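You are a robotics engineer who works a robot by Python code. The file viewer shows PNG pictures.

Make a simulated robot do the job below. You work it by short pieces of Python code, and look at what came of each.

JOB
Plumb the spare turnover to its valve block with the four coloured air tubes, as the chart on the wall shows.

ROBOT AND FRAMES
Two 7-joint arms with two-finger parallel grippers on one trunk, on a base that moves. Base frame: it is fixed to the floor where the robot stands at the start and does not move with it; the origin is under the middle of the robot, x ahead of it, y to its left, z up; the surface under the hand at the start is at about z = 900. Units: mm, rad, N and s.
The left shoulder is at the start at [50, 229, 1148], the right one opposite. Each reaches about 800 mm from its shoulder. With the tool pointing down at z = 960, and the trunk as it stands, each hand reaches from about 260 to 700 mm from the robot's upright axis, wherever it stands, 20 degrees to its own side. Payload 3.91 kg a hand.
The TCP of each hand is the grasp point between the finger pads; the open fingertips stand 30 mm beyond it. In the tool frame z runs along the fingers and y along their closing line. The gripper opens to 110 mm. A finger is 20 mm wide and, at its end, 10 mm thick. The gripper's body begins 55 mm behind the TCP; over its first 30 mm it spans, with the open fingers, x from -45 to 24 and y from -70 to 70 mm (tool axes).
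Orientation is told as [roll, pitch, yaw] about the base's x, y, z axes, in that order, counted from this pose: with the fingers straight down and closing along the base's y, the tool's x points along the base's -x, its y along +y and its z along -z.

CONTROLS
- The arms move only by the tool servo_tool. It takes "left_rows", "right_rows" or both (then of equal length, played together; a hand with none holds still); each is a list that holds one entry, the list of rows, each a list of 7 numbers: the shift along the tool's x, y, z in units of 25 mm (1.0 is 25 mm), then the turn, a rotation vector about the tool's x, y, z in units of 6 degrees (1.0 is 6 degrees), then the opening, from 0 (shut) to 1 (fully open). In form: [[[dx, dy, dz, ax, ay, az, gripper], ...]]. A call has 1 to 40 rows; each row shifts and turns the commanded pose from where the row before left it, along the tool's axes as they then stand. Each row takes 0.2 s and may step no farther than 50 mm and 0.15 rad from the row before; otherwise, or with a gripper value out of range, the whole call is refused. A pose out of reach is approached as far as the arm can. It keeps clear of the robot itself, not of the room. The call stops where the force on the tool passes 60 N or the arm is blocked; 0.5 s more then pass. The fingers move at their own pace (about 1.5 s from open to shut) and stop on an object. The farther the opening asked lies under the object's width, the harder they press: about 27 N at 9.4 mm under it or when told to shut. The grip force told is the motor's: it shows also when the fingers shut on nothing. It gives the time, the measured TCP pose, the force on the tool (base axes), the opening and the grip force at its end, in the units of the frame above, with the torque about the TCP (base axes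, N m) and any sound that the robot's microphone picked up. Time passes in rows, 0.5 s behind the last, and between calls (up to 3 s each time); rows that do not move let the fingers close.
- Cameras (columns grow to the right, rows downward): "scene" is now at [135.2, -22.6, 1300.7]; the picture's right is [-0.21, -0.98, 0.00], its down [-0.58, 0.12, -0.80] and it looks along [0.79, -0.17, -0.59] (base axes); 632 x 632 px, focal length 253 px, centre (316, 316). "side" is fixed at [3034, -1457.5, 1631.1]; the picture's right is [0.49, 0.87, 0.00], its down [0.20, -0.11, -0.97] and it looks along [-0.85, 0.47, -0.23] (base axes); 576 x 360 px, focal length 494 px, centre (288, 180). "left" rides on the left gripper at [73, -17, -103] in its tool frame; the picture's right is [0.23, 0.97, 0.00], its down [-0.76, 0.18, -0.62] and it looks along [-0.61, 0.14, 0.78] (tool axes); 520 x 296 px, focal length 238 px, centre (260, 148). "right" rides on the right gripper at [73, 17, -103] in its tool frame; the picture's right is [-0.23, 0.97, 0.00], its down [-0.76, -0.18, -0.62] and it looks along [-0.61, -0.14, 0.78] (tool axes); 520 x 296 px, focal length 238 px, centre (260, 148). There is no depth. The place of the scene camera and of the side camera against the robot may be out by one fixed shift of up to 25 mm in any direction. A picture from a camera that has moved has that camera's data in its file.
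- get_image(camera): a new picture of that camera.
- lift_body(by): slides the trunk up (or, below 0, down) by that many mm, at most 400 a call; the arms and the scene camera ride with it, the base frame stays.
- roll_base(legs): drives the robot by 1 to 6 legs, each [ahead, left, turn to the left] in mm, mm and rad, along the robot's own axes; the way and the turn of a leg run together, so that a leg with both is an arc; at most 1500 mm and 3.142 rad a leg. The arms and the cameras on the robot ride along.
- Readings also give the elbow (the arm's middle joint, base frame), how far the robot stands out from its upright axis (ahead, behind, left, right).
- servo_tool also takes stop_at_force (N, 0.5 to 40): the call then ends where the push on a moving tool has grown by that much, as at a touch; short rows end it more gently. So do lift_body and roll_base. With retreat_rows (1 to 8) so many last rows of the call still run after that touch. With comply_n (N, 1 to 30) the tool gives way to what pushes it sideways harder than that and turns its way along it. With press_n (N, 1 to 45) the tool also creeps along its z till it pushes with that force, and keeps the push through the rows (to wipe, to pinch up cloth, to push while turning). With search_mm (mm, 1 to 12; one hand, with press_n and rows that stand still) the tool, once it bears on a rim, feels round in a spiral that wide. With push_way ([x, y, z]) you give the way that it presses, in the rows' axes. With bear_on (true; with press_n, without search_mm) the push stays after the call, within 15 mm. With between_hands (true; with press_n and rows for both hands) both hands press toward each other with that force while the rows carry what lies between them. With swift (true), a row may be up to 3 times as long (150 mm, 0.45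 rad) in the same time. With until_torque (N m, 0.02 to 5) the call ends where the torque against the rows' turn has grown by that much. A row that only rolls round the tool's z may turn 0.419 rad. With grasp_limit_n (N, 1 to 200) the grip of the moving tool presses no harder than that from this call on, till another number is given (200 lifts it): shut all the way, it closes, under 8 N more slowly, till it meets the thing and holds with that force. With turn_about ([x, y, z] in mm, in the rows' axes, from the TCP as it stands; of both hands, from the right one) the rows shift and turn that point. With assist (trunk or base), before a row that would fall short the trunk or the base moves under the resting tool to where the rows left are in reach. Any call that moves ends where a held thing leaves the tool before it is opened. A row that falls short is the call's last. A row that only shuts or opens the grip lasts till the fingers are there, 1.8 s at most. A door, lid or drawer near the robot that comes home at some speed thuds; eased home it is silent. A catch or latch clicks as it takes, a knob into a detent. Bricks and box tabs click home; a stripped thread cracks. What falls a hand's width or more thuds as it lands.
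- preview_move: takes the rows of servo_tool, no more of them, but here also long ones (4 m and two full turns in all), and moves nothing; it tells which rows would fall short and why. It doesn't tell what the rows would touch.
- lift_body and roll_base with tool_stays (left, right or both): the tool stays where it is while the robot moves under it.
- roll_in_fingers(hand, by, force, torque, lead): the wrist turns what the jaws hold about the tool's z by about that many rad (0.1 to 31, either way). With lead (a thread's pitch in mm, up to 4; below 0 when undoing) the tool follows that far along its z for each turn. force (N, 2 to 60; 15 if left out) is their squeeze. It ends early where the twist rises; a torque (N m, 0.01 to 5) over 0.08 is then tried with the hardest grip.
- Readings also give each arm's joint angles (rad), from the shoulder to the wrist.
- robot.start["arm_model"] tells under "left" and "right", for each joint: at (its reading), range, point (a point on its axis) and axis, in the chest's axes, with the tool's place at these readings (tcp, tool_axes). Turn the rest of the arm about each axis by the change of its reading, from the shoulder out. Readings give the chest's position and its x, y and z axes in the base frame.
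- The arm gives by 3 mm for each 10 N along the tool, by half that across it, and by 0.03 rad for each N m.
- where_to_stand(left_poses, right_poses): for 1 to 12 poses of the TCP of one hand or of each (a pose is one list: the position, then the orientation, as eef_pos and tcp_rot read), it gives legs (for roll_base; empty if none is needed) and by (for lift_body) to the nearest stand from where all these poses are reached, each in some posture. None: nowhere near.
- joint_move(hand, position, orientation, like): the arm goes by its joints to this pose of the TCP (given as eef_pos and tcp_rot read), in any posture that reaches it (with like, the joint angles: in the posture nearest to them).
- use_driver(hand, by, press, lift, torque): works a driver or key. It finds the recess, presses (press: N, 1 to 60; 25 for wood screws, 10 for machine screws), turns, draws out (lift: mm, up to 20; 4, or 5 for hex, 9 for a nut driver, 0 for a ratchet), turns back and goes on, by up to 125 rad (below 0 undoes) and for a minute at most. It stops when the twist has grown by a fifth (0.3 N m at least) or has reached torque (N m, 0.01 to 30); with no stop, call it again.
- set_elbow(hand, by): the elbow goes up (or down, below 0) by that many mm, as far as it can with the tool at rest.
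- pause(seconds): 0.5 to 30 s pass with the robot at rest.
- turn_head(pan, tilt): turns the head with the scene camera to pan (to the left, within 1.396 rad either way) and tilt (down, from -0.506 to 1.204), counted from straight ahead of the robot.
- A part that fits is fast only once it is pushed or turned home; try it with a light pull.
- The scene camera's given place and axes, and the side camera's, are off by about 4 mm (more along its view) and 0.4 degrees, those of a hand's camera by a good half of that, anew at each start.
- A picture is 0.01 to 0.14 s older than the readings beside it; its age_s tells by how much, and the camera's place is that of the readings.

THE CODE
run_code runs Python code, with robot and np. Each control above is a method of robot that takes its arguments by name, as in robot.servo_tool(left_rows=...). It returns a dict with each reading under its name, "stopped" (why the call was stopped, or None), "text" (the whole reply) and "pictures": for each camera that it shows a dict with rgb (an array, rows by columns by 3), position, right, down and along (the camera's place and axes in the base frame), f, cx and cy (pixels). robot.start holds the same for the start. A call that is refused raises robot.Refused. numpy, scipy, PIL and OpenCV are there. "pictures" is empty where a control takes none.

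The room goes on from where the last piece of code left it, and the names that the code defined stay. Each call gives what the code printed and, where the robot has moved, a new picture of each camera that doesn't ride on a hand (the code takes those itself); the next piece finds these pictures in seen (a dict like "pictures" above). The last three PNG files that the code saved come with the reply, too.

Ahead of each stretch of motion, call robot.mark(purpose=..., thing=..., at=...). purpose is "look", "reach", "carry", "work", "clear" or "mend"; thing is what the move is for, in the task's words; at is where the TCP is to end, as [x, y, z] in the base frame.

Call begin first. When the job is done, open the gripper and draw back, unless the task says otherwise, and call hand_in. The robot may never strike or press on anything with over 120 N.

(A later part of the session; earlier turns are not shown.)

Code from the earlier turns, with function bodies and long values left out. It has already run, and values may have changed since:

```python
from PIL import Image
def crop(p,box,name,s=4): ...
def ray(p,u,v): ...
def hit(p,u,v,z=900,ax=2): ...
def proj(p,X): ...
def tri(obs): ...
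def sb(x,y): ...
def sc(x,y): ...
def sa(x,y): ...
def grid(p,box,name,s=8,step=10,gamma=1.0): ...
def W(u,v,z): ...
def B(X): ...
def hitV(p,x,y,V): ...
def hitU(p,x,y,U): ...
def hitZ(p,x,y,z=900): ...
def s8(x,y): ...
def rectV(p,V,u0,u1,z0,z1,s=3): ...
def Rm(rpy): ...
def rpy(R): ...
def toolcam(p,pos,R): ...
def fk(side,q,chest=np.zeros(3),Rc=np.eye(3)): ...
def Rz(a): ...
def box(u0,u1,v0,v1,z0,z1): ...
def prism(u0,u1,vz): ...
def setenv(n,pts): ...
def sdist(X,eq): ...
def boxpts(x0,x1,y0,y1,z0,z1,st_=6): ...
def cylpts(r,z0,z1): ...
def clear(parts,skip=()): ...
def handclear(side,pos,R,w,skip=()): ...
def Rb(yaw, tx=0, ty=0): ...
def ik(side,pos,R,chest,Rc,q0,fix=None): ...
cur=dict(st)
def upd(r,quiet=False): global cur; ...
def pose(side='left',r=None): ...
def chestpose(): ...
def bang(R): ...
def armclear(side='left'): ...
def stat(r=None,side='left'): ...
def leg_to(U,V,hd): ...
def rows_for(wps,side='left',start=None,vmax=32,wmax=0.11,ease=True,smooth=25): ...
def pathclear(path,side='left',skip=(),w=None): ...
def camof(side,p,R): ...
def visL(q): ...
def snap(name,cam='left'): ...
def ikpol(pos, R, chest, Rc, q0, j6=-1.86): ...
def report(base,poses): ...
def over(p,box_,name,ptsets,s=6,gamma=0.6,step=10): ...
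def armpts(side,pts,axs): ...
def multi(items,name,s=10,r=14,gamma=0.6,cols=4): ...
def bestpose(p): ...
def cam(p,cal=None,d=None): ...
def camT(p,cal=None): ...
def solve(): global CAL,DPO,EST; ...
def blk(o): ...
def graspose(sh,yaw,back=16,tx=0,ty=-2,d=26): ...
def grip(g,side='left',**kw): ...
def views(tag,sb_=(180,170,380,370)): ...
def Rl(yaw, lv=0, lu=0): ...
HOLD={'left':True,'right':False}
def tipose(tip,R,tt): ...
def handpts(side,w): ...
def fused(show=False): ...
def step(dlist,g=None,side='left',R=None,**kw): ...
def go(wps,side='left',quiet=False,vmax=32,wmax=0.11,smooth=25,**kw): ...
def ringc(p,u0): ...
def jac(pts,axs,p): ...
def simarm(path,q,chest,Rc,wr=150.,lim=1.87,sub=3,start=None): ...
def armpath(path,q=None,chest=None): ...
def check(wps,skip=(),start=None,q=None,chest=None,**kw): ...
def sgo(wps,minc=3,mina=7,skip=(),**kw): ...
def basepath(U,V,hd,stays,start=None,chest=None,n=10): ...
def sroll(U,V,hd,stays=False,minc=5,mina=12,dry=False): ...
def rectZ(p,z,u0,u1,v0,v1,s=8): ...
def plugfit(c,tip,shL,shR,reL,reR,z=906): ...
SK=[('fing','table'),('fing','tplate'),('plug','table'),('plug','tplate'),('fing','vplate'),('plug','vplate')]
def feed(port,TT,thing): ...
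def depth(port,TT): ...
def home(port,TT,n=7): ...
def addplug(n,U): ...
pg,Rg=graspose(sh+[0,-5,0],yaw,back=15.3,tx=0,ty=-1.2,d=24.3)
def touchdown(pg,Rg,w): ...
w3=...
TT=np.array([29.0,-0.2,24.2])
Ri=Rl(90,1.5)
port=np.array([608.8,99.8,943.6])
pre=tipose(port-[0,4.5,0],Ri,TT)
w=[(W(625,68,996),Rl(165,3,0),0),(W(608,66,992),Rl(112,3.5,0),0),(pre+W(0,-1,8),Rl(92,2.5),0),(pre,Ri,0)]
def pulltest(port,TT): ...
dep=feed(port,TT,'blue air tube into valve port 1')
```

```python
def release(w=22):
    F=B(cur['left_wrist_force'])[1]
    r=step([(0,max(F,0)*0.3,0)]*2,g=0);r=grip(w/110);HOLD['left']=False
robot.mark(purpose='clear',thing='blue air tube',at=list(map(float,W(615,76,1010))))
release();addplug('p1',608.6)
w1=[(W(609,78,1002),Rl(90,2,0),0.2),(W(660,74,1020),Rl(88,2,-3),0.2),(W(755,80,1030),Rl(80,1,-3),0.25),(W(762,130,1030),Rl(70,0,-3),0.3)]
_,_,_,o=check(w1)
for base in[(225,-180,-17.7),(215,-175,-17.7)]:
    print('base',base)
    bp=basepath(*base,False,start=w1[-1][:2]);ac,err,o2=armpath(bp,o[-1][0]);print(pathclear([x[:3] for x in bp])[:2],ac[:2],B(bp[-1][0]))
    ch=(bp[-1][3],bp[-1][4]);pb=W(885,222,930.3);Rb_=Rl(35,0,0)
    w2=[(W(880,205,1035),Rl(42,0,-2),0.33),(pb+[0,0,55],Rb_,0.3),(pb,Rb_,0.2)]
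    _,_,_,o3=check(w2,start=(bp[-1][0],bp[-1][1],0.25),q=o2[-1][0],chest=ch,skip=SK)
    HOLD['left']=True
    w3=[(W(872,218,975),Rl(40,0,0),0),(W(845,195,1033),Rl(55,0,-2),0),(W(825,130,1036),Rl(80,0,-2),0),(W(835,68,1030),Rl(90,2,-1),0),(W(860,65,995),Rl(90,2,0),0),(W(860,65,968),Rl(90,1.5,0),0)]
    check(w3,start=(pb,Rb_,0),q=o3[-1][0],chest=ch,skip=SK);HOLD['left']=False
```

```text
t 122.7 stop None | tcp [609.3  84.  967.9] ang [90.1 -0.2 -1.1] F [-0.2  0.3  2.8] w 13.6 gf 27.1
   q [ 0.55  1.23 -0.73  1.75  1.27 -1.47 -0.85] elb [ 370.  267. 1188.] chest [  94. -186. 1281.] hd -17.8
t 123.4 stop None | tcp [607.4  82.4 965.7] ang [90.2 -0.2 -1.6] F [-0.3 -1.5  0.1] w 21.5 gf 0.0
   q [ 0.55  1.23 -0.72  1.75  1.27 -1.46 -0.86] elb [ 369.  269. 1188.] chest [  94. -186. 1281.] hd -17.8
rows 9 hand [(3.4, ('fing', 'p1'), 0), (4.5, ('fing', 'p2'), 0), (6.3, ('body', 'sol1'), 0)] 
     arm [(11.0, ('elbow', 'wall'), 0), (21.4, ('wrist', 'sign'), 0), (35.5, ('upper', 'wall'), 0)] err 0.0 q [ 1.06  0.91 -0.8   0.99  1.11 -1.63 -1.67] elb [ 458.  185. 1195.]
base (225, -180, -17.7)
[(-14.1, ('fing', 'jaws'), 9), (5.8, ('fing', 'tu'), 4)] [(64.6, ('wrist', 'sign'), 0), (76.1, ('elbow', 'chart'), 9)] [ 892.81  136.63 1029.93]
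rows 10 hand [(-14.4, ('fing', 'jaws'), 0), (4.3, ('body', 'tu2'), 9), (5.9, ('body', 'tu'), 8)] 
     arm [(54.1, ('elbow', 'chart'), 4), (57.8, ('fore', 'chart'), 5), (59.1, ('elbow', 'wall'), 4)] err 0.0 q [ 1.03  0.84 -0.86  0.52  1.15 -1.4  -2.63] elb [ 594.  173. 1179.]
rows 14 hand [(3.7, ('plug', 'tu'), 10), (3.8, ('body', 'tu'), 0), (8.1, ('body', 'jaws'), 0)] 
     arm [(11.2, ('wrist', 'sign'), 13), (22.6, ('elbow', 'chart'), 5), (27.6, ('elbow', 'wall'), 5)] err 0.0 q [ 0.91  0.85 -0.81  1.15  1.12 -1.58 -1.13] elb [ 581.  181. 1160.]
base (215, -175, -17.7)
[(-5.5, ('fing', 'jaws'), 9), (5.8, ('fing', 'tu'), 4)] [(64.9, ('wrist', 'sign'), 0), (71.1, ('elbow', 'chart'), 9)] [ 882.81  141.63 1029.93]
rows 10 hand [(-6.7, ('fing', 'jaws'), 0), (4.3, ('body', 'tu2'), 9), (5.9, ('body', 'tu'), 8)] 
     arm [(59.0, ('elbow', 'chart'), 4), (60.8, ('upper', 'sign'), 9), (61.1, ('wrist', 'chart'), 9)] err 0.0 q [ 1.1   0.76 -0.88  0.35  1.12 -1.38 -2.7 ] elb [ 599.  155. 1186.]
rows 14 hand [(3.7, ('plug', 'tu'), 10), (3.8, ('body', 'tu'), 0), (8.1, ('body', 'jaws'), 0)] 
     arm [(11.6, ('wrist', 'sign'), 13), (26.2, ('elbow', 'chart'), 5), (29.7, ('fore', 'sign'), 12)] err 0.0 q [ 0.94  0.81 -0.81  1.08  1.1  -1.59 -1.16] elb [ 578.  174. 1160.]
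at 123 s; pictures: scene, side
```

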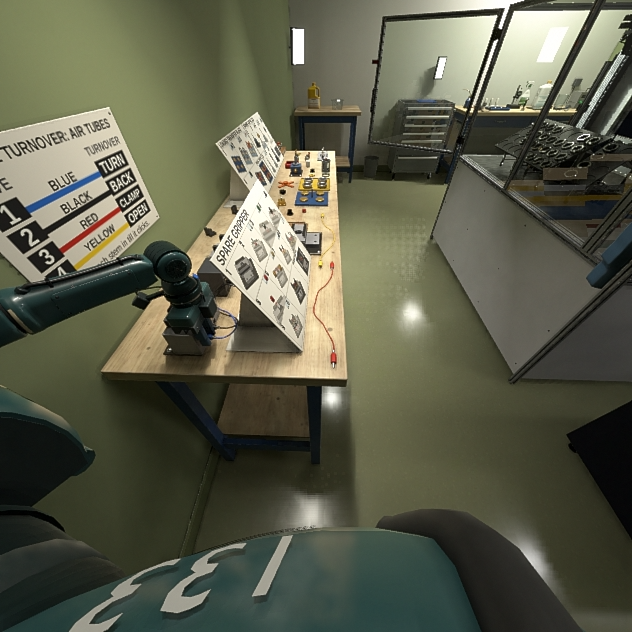

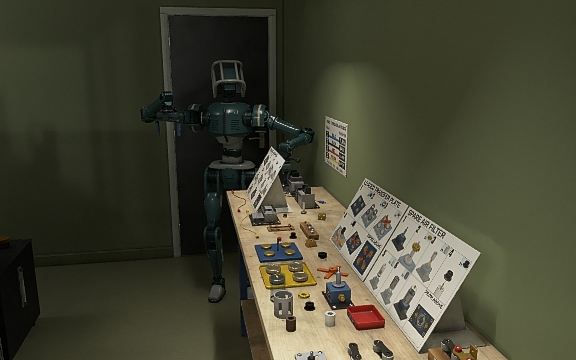

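```python
robot.mark(purpose='reach',thing="blue air tube's free plug",at=list(map(float,W(885,222,931))))
w1=[(W(608.5,78,1008),Rl(90,2,0),0.2),(W(660,73,1022),Rl(88,2,-3),0.2),(W(758,78,1030),Rl(75,1,-3),0.22),(W(760,150,1030),Rl(58,0,-4),0.3),(W(748,205,1025),Rl(42,0,-3),0.33)]
r=sgo(w1,vmax=30)
r=sroll(232,-178,-17.7)
L28=snap('L28');grid(L28,(0,0,520,296),'a.png',2,step=20);grid(L28,(215,0,325,110),'b.png',9,gamma=0.7)
```

```text
rows 14 hand [(3.2, ('fing', 'p1'), 0), (4.7, ('fing', 'p2'), 0), (6.0, ('body', 'sol1'), 0)] 
     arm [(10.4, ('elbow', 'wall'), 1), (22.0, ('wrist', 'sign'), 0), (35.4, ('upper', 'wall'), 0)] err 0.0 q [ 1.03  1.03 -0.81  0.93  1.18 -1.58 -2.31] elb [ 438.  215. 1205.]
t 126.8 stop None | tcp [ 748.9  205.3 1026.2] ang [42.1 -1.9  2.3] F [ 0.6 -0.1  0.4] w 36.3 gf 0.1
   q [ 1.03  1.02 -0.79  0.93  1.16 -1.59 -2.32] elb [ 441.  214. 1205.] chest [  94. -186. 1281.] hd -17.8
roll hand [(13.4, ('fing', 'tu'), 2), (17.7, ('fing', 'tu2'), 7)] arm [(46.9, ('elbow', 'chart'), 9), (49.4, ('fore', 'chart'), 9), (51.9, ('elbow', 'wall'), 9)] err 0.0 elb [ 576.  222. 1203.]
t 128.5 stop None | tcp [ 886.4  215.  1026.1] ang [42.2 -2.   2.3] F [ 0.  -0.4  0.2] w 36.3 gf 0.1
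   q [ 1.03  1.02 -0.79  0.93  1.16 -1.59 -2.31] elb [ 575.  224. 1202.] chest [ 233. -178. 1282.] hd -17.6
at 128 s; pictures: scene, side, a.png, b.png
```

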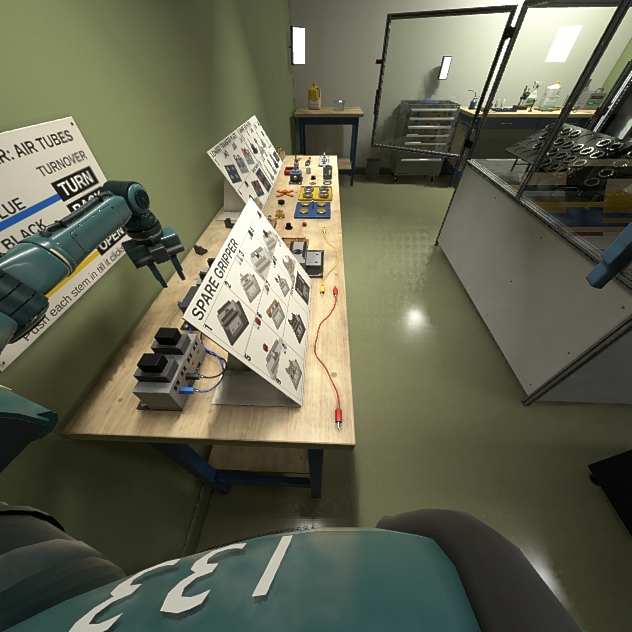

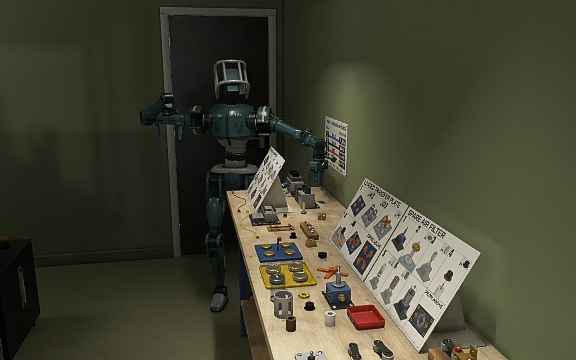

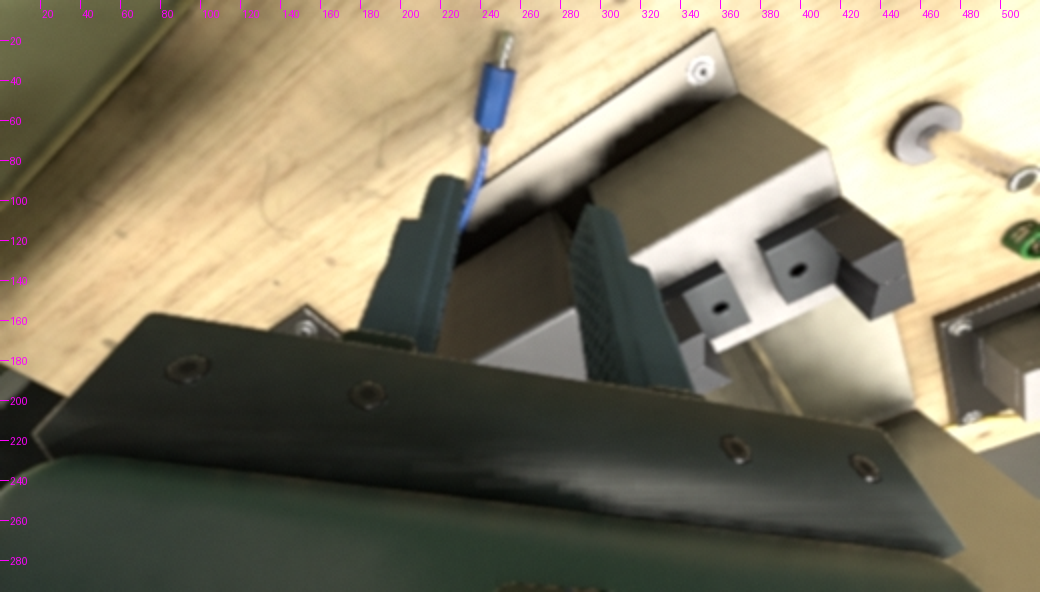

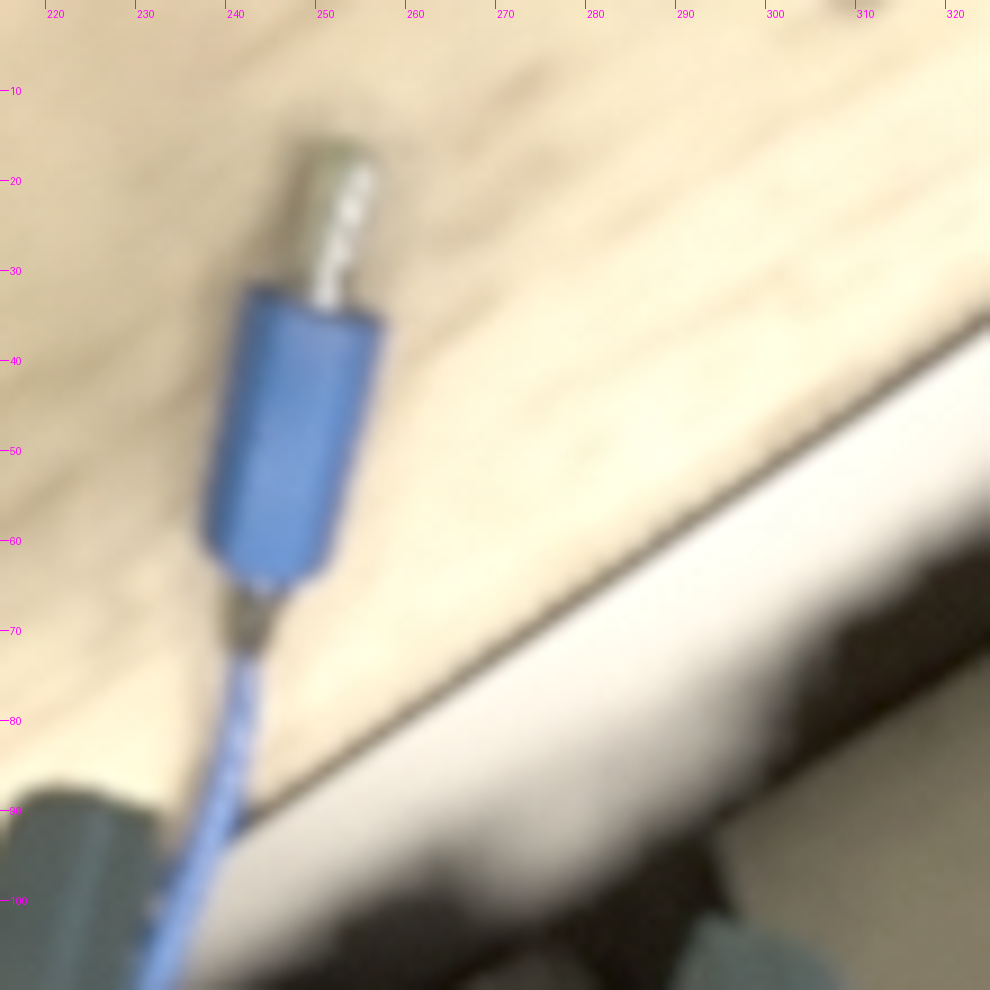

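```python
c=cam(L28);sh,yaw=plugfit(c,(253.7,15.8),(242.3,31.5),(258.3,35.3),(236.8,60),(251.7,63))
for dy in(0,-3):
  for yo in (0,-5):
    pg,Rg=graspose(sh+dy*np.array([-np.sin(np.radians(yaw)),np.cos(np.radians(yaw)),0]),yaw+yo,back=15.3,tx=0,ty=-1.0,d=24.3);print(dy,yo,B(pg),handclear('left',pg,Rg,24)[:5])
_=check([(pg+[0,0,50],Rg,0.25),(pg,Rg,0.22)],skip=SK)
```

```text
sh [899.65 239.18 906.  ] len 24.7 stem 13.8 w 14.2 14.0 yaw 41.1 40.7
0 0 [888.44 229.41 930.3 ] [(-0.2, 'fing', 'table'), (4.7, 'body', 'tu2'), (6.4, 'fing', 'tplate'), (9.5, 'cam', 'wall'), (11.1, 'cam', 'chart')]
0 -5 [887.63 230.42 930.3 ] [(-0.2, 'fing', 'table'), (4.7, 'body', 'tu2'), (6.9, 'fing', 'tplate'), (13.2, 'cam', 'wall'), (13.5, 'body', 'tu')]
-3 0 [890.41 227.15 930.3 ] [(-0.2, 'fing', 'table'), (4.1, 'fing', 'tplate'), (4.7, 'body', 'tu2'), (10.1, 'body', 'tu'), (11.8, 'cam', 'wall')]
-3 -5 [889.6  228.16 930.3 ] [(-0.2, 'fing', 'table'), (4.7, 'body', 'tu2'), (4.7, 'fing', 'tplate'), (12.2, 'body', 'tu'), (14.4, 'cam', 'chart')]
rows 5 hand [(4.7, ('body', 'tu2'), 4), (10.4, ('cam', 'chart'), 3), (12.2, ('body', 'tu'), 3)] 
     arm [(49.6, ('elbow', 'chart'), 0), (51.4, ('fore', 'chart'), 0), (54.0, ('wrist', 'chart'), 4)] err 0.0 q [ 1.03  0.83 -0.84  0.48  1.14 -1.41 -2.65] elb [ 603.  174. 1180.]
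at 128 s; pictures: none, as the robot has not moved
```

```python
pg,Rg=graspose(sh,yaw-1,back=15.3,tx=0,ty=-1.0,d=24.3)
r=sgo([(pg+[0,-2,55],Rg,0.25),(pg+[0,0,17],Rg,23/110)],vmax=22)
L29=snap('L29');grid(L29,(215,35,325,145),'a.png',9,gamma=0.7)
def overlay_plug(p,sh,yaw,name,box_=(215,35,325,145),s=9):
    a=np.array([np.cos(np.radians(yaw)),np.sin(np.radians(yaw)),0]);n=np.array([-a[1],a[0],0])
    X=np.array([W(*(sh+a*x+n*y)) for x,y in[(14,0),(0,7),(0,-7),(-24,7),(-24,-7),(-32,0)]])
    over(cam(p),box_,name,[(X,'red','pts')],s=s,gamma=0.7)
overlay_plug(L29,sh,yaw,'a.png')
```

```text
rows 5 hand [(5.2, ('cam', 'chart'), 4), (10.2, ('cam', 'wall'), 4), (11.4, ('fing', 'tplate'), 4)] 
     arm [(49.5, ('elbow', 'chart'), 0), (51.4, ('fore', 'chart'), 0), (53.3, ('wrist', 'chart'), 4)] err 0.0 q [ 1.03  0.87 -0.83  0.57  1.14 -1.46 -2.54] elb [ 597.  185. 1184.]
t 130.6 stop None | tcp [887.6 229.7 948.7] ang [40.   0.1 -0.8] F [ 0.5 -0.  -1. ] w 23.8 gf 0.0
   q [ 1.01  0.88 -0.81  0.6   1.13 -1.46 -2.52] elb [ 592.  190. 1183.] chest [ 233. -178. 1282.] hd -17.6
at 131 s; pictures: scene, side, a.png
```

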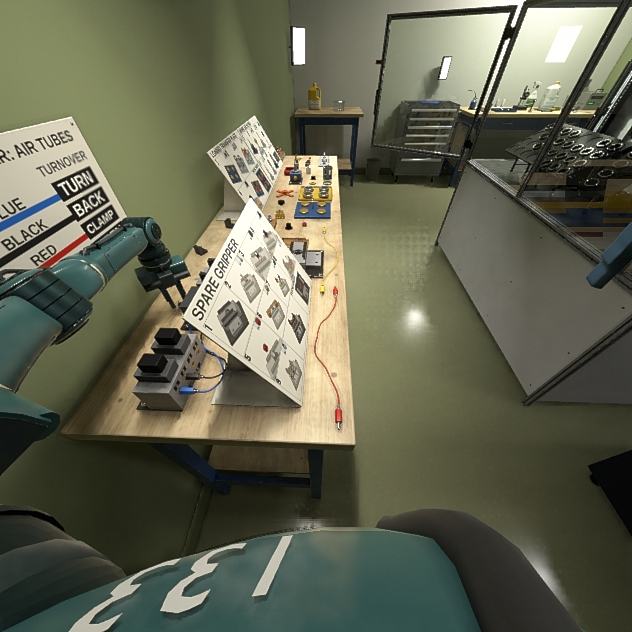

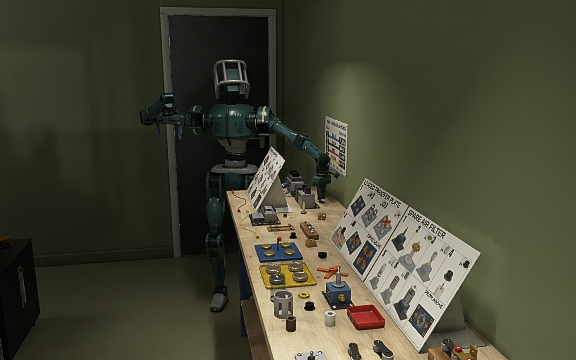

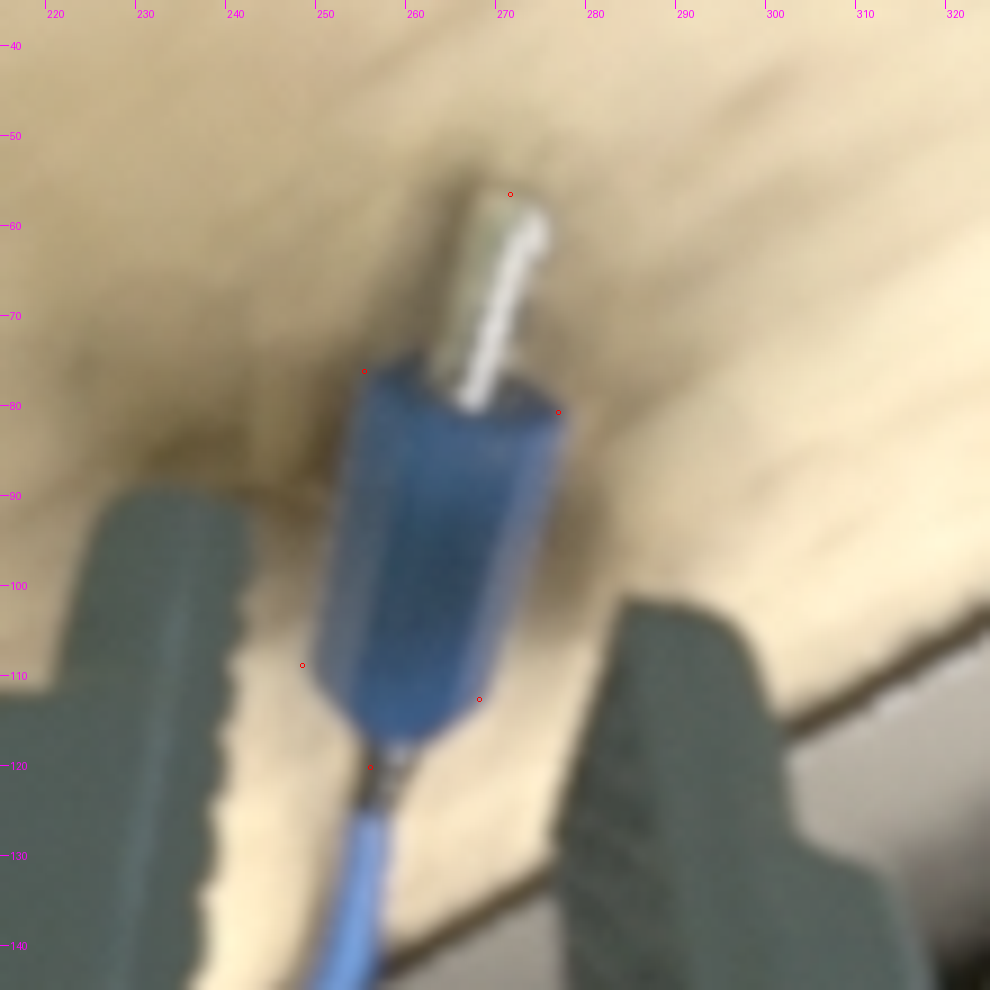

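```python
pg,Rg=graspose(sh+[0.3,-0.4,0],yaw,back=15.3,tx=0,ty=-1.0,d=24.3)
tg,Rgg=touchdown(pg,Rg,23)
L30=snap('L30')
robot.mark(purpose='carry',thing='blue air tube to turnover port TURN',at=list(map(float,W(860.5,83,968))))
if cur['left_grip_width']>11:
    r=sgo([(pg+W(-3,-1,12),Rg,0,6),(W(868,222,965),Rl(43,0,0),0,14),(W(850,212,1000),Rl(48,0,-1),0,18)],skip=SK)
    L,S,D=views('31',(60,200,300,440))
    a=[]
    for p in(L30,L):
        grid(p,(230,50,300,150),'t.png',6,gamma=0.6);a.append(np.array(Image.open('t.png')))
    Image.fromarray(np.hstack(a)).save('c.png')
```

```text
t 132.2 stop None | tcp [888.9 227.7 930.8] ang [40.8 -0.1 -1. ] F [ 1.2 -0.   2.5] w 23.8 gf 0.1
   q [ 1.02  0.83 -0.81  0.5   1.12 -1.42 -2.56] elb [ 600.  175. 1176.] chest [ 233. -178. 1282.] hd -17.6
t 133.4 stop None | tcp [888.9 227.6 930.8] ang [41.3 -0.  -0.8] F [-0.5  0.5  2.3] w 13.6 gf 26.9
   q [ 1.02  0.83 -0.81  0.5   1.12 -1.42 -2.55] elb [ 600.  177. 1180.] chest [ 232. -178. 1282.] hd -17.6
read [888.89 227.61 930.8 ] cam [889.62 227.17 929.88] fk [889.09 227.79 930.94]
rows 8 hand [(6.8, ('cam', 'chart'), 2), (7.2, ('body', 'tu2'), 0), (9.9, ('body', 'tu'), 2)] 
     arm [(23.6, ('elbow', 'chart'), 7), (27.5, ('fore', 'chart'), 7), (28.6, ('elbow', 'wall'), 7)] err 0.0 q [ 0.84  1.11 -0.74  1.11  1.23 -1.56 -2.12] elb [ 548.  247. 1194.]
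t 135.5 stop None | tcp [849.8 214.3 998.8] ang [47.6 -0.6  0.3] F [ 0.3 -0.7  0.2] w 13.6 gf 26.7
   q [ 0.84  1.1  -0.72  1.1   1.22 -1.57 -2.14] elb [ 549.  244. 1189.] chest [ 233. -178. 1282.] hd -17.6
at 135 s; pictures: scene, side, b.png, t.png, c.png
```

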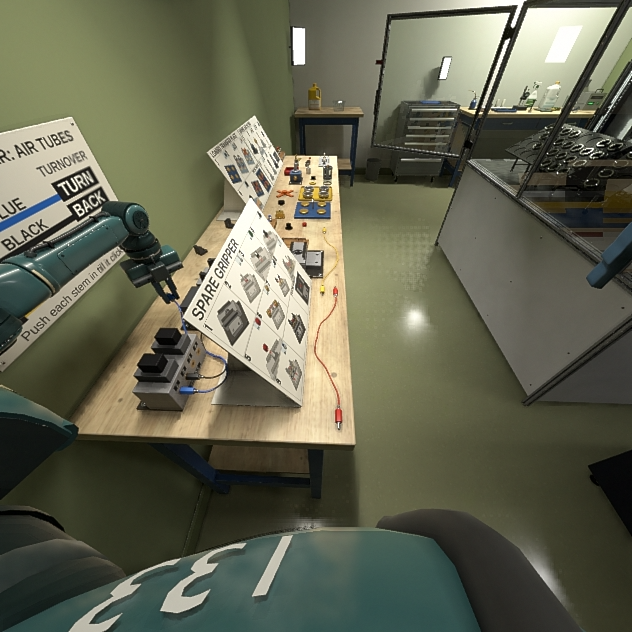

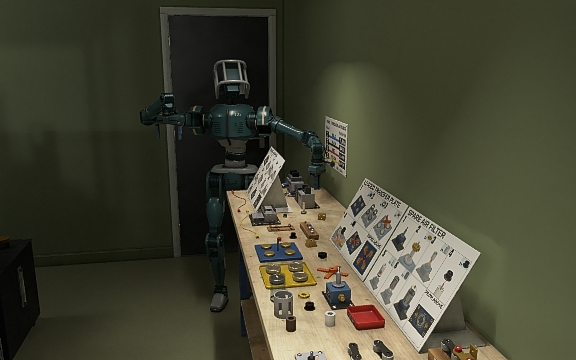

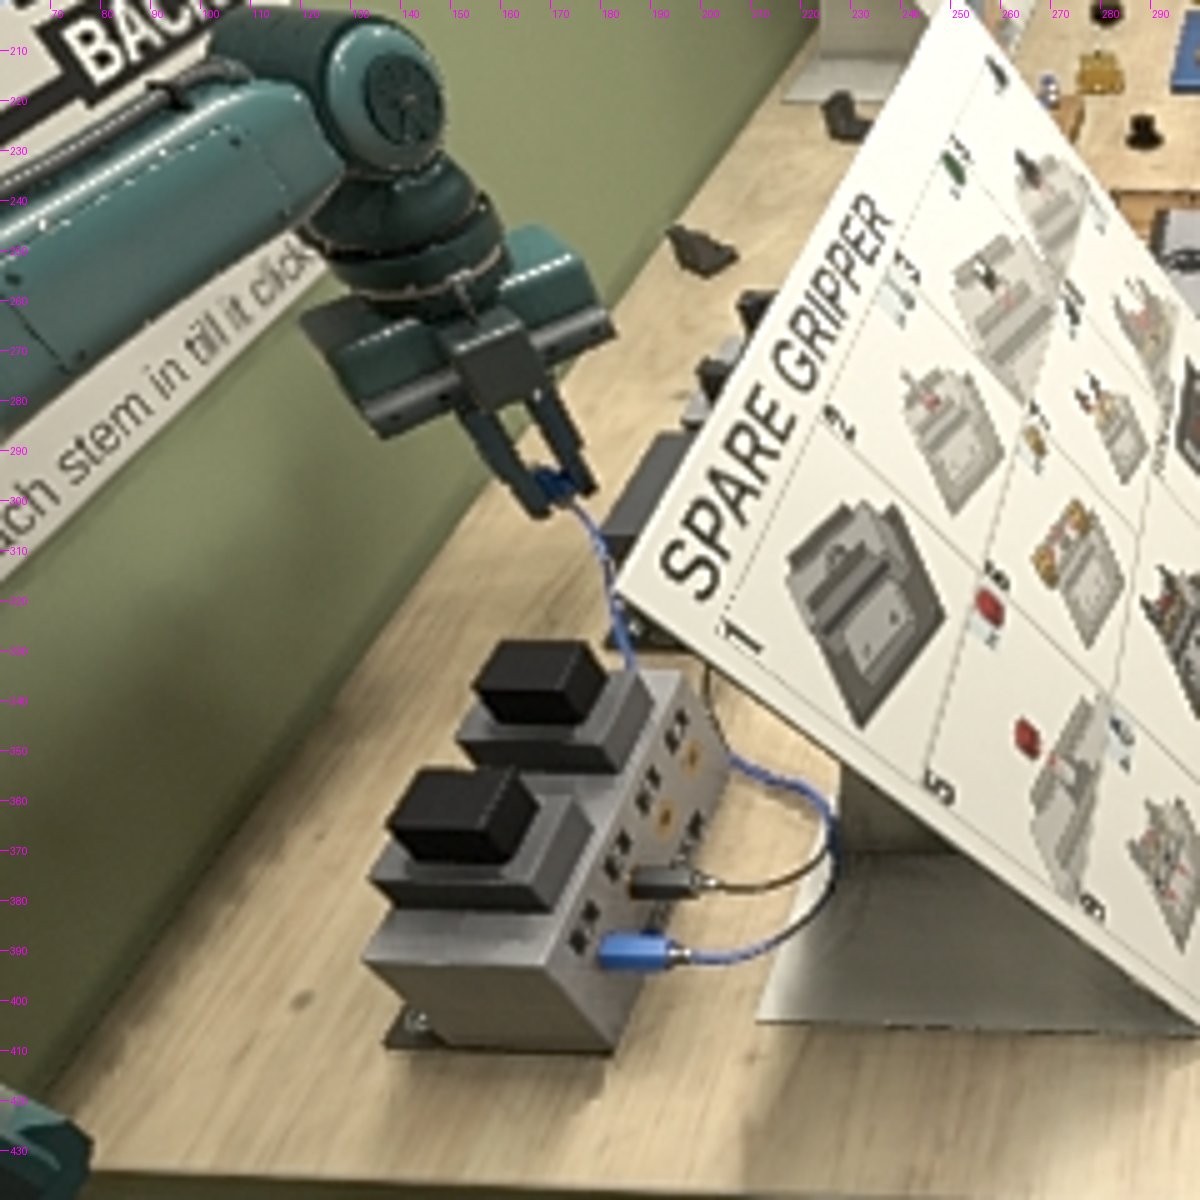

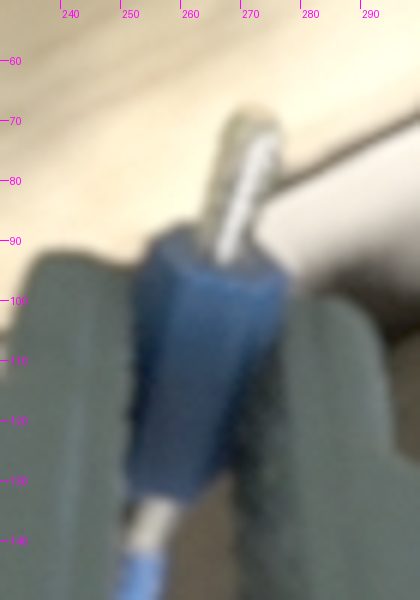

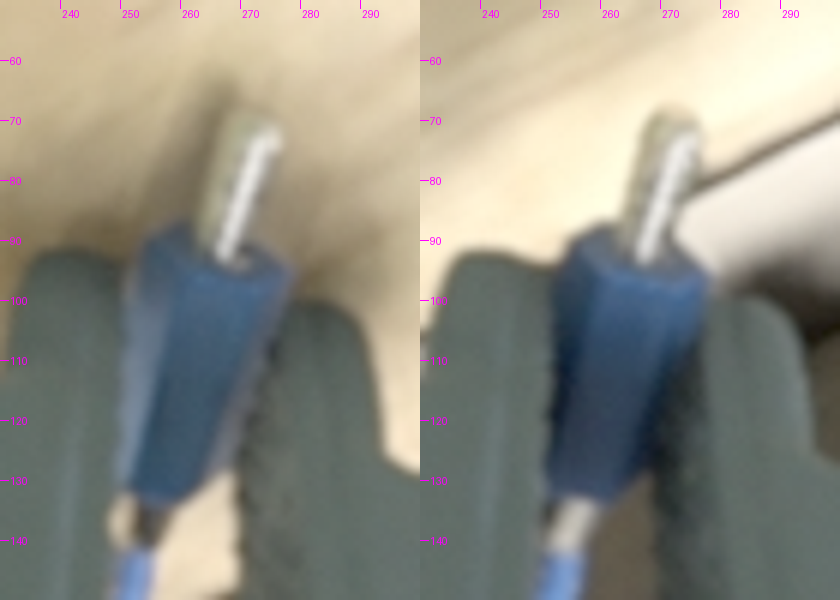

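```python
w3=[(W(838,200,1032),Rl(55,0,-2),0),(W(816,135,1038),Rl(78,0,-2),0),(W(822,66,1038),Rl(90,2,-1),0),(W(858,63,1030),Rl(90,2.5,0),0),(W(860.5,63,1000),Rl(90,2.5,0),0)]
r=sgo(w3,vmax=20,mina=5)
L,S,D=views('32',(60,200,300,440))
```

```text
rows 14 hand [(7.0, ('plug', 'tu'), 11), (9.5, ('fing', 'tu'), 2), (17.8, ('cam', 'chart'), 0)] 
     arm [(10.4, ('elbow', 'chart'), 3), (12.7, ('wrist', 'sign'), 13), (15.4, ('elbow', 'wall'), 3)] err 0.0 q [ 0.9   0.87 -0.74  1.23  1.12 -1.67 -1.1 ] elb [ 585.  190. 1164.]
t 138.7 stop None | tcp [861.6  62.9 999.8] ang [90.4 -0.5 -2.7] F [ 0.3 -0.1 -0.6] w 13.6 gf 27.1
   q [ 0.92  0.88 -0.77  1.24  1.15 -1.65 -1.09] elb [ 583.  192. 1167.] chest [ 232. -178. 1280.] hd -17.6
at 139 s; pictures: scene, side, a.png, b.png, c.png
```

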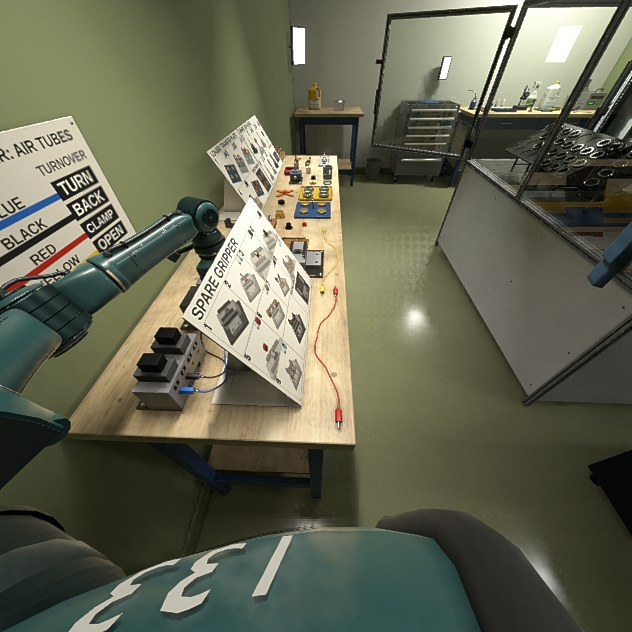

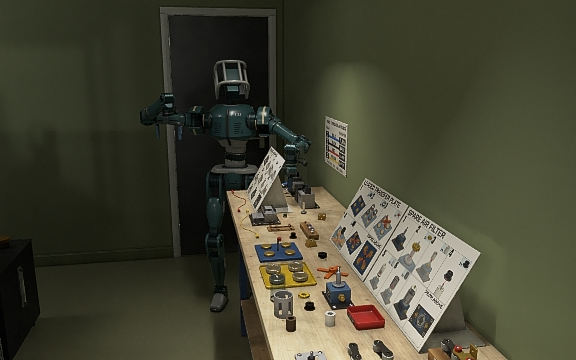

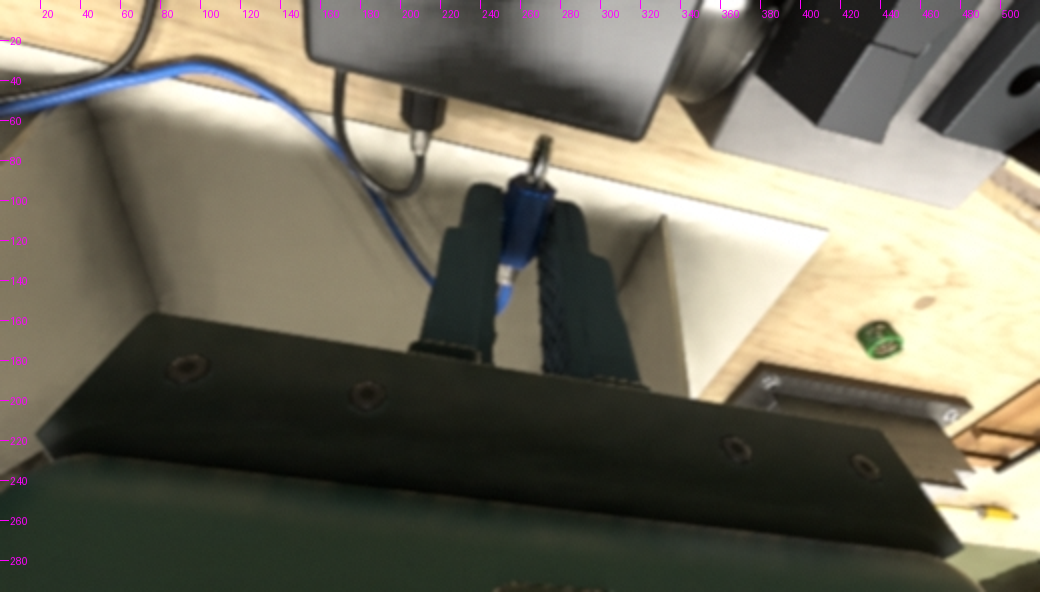

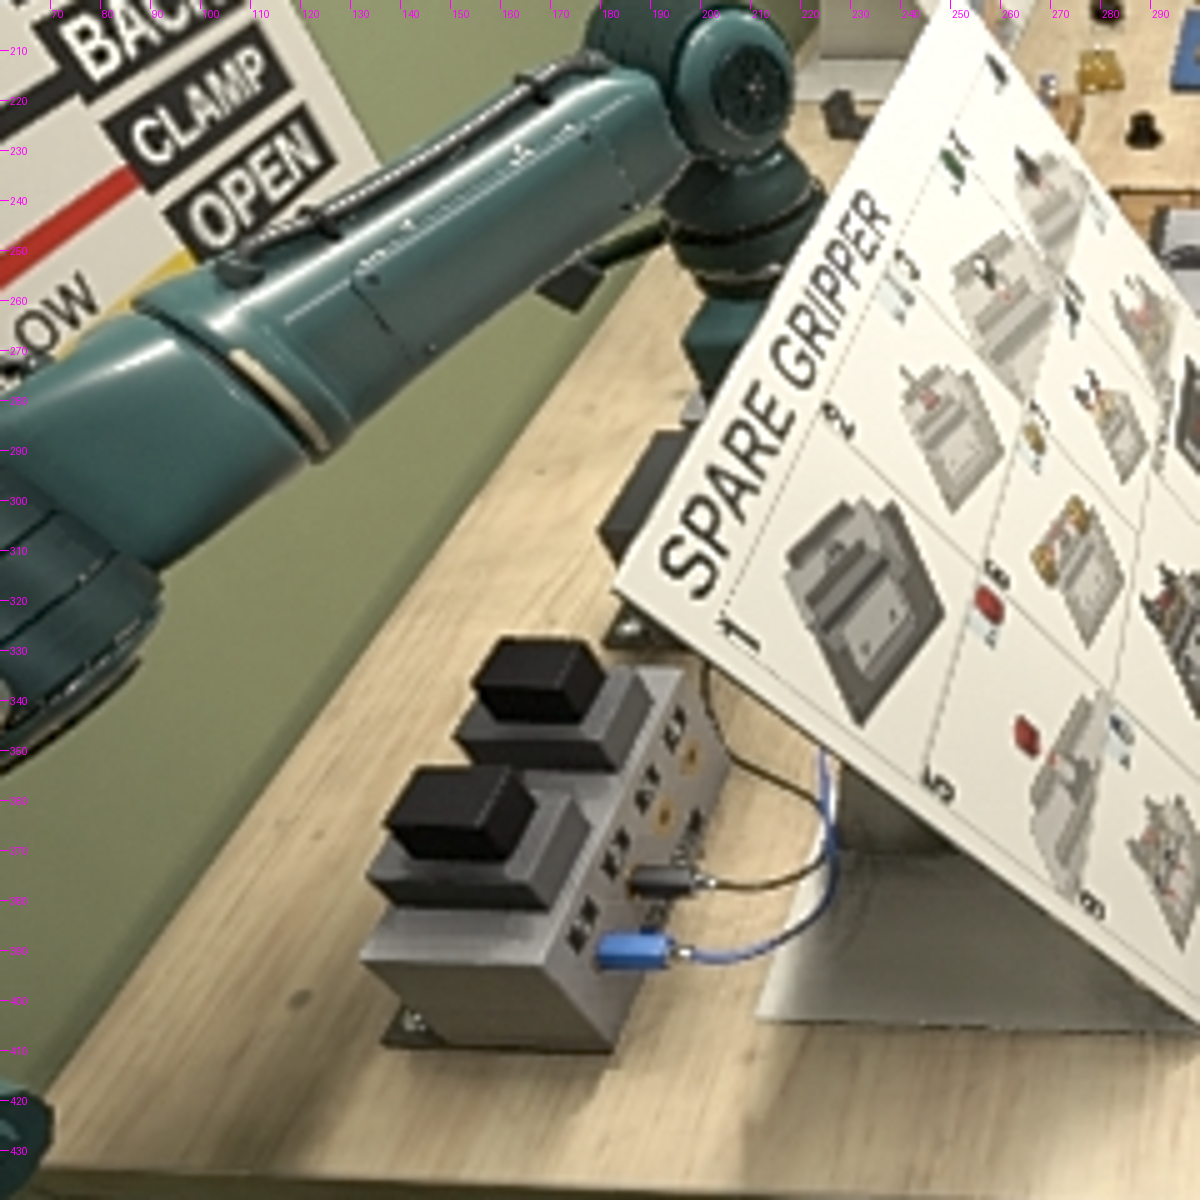

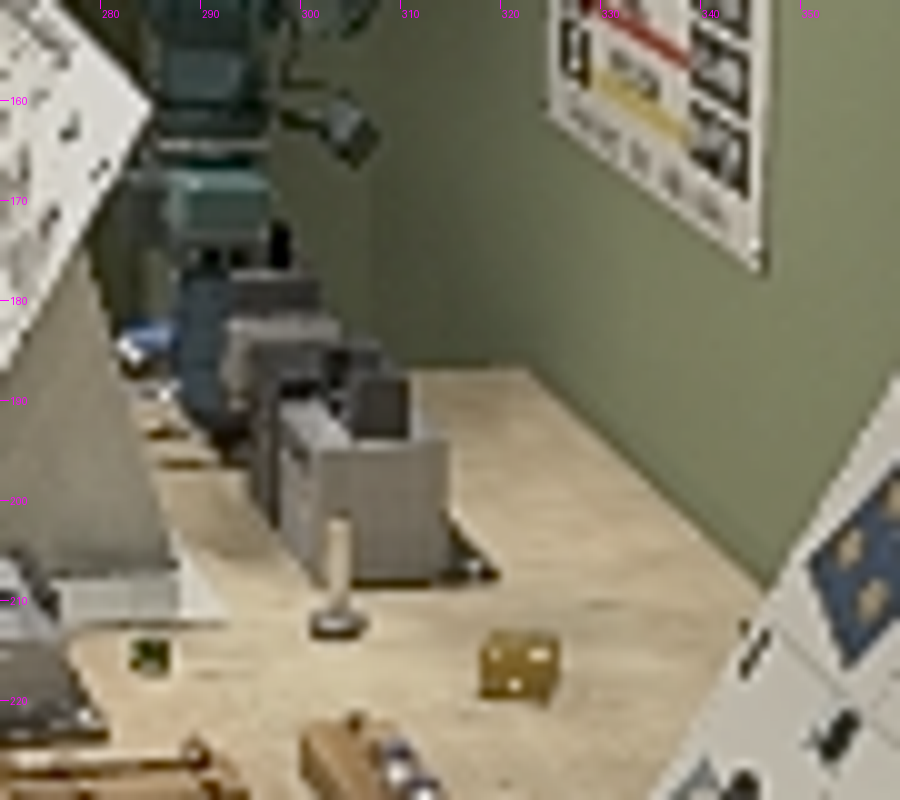

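```python
TT=np.array([29.0,-0.2,24.2]);Ri=Rl(90,1.5);port=np.array([860.7,99.3,943.4])
pre=tipose(port-[0,4.5,0],Ri,TT)
r=sgo([(pre+W(0,-1.5,12),Rl(90,2),0),(pre,Ri,0)],vmax=16,minc=2,mina=5)
dep=feed(port,TT,'blue air tube into turnover port TURN')
if dep>4:
    ok,d=home(port,TT,7 if not cur['stopped'] else 9)
    if ok: print(pulltest(port,TT))
```

```text
rows 4 hand [(3.2, ('plug', 'tu'), 3), (11.7, ('fing', 'pBACK'), 2), (17.1, ('plug', 'tu2'), 3)] 
     arm [(11.9, ('wrist', 'sign'), 1), (31.4, ('fore', 'sign'), 0), (59.8, ('wrist', 'g2'), 3)] err 0.0 q [ 0.89  0.86 -0.79  1.19  1.12 -1.6  -1.11] elb [ 584.  188. 1156.]
t 139.9 stop None | tcp [860.8  65.  969.1] ang [89.8  0.1 -1.7] F [ 0.3  0.6 -0.5] w 13.6 gf 27.0
   q [ 0.89  0.86 -0.79  1.19  1.12 -1.6  -1.12] elb [ 584.  189. 1156.] chest [ 232. -178. 1280.] hd -17.6
read [860.83  64.98 969.1 ] cam [860.55  64.8  968.65] fk [860.5   66.05 968.8 ]
tip [860.54  93.48 943.85] err [ 0.16  5.82 -0.45]
t 142.4 stop stopped in row 9 (left hand): the force on the tool changed by as much as was asked; the commanded pose now lies on the row's line, as far along as the tool got | tcp [860.6  78.2 970.2] ang [89.7  0.2 -1.6] F [ 0.5 -0.  -0.7] w 13.6 gf 26.6
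   q [ 0.88  0.88 -0.78  1.18  1.13 -1.6  -1.15] elb [ 583.  194. 1159.] chest [ 232. -178. 1280.] hd -17.6
tip [860.82 106.75 944.65] depth 7.4
t 144.1 stop None | tcp [860.7  79.8 969.4] ang [89.3 -0.  -2.5] F [ -0.1 -13.3   0.9] w 13.6 gf 26.2
   q [ 0.87  0.89 -0.77  1.18  1.14 -1.59 -1.16] elb [ 581.  195. 1159.] chest [ 233. -179. 1280.] hd -17.7
   tip [860.81 107.77 944.28] depth 8.5
at 144 s; pictures: scene, side
```

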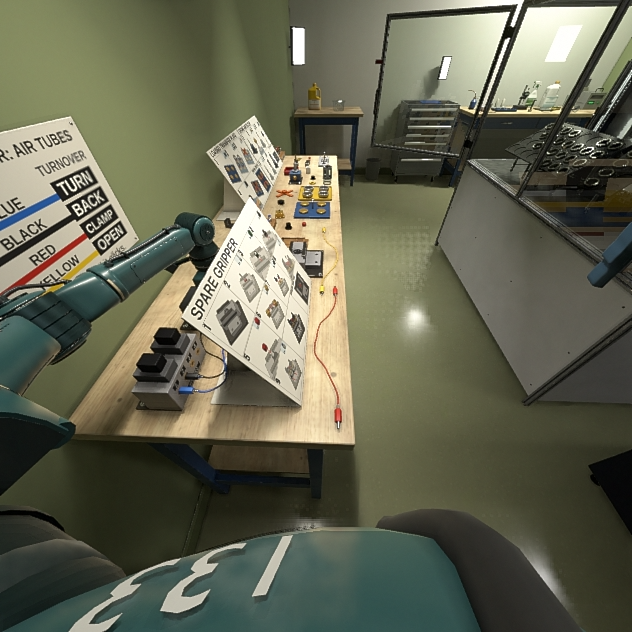

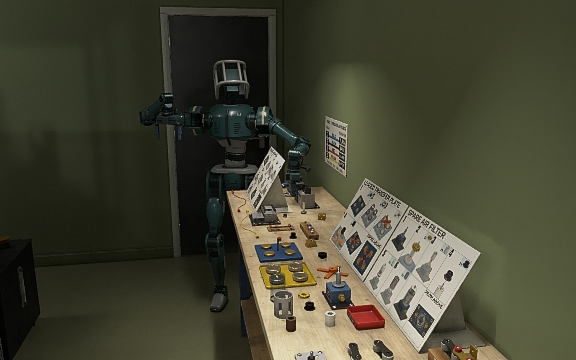

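```python
r=step([(0,1.5,0)]*4,stop_at_force=14);d=depth(port,TT)
if 'snap' in r['text']: print(pulltest(port,TT))
```

```text
t 145.2 stop None | tcp [861.1  85.1 969.2] ang [89.3  0.1 -2.8] F [  0.3 -16.8   0.3] w 13.6 gf 26.9
   q [ 0.87  0.9  -0.76  1.17  1.15 -1.58 -1.18] elb [ 576.  197. 1157.] chest [ 233. -179. 1280.] hd -17.7
   SOUND ['heard: snap']
   tip [861.46 112.76 944.03] depth 13.5
t 146.6 stop None | tcp [861.6  83.  968.3] ang [89.8  0.1 -1.1] F [ 2.4  5.2 -0.3] w 13.6 gf 27.5
   q [ 0.88  0.88 -0.78  1.18  1.12 -1.6  -1.15] elb [ 580.  194. 1158.] chest [ 233. -177. 1281.] hd -17.6
   tip [861.4  111.27 944.37] depth 12.0
(np.float64(5.212157584368875), np.float64(11.972337855501522))
at 147 s; pictures: scene, side
```

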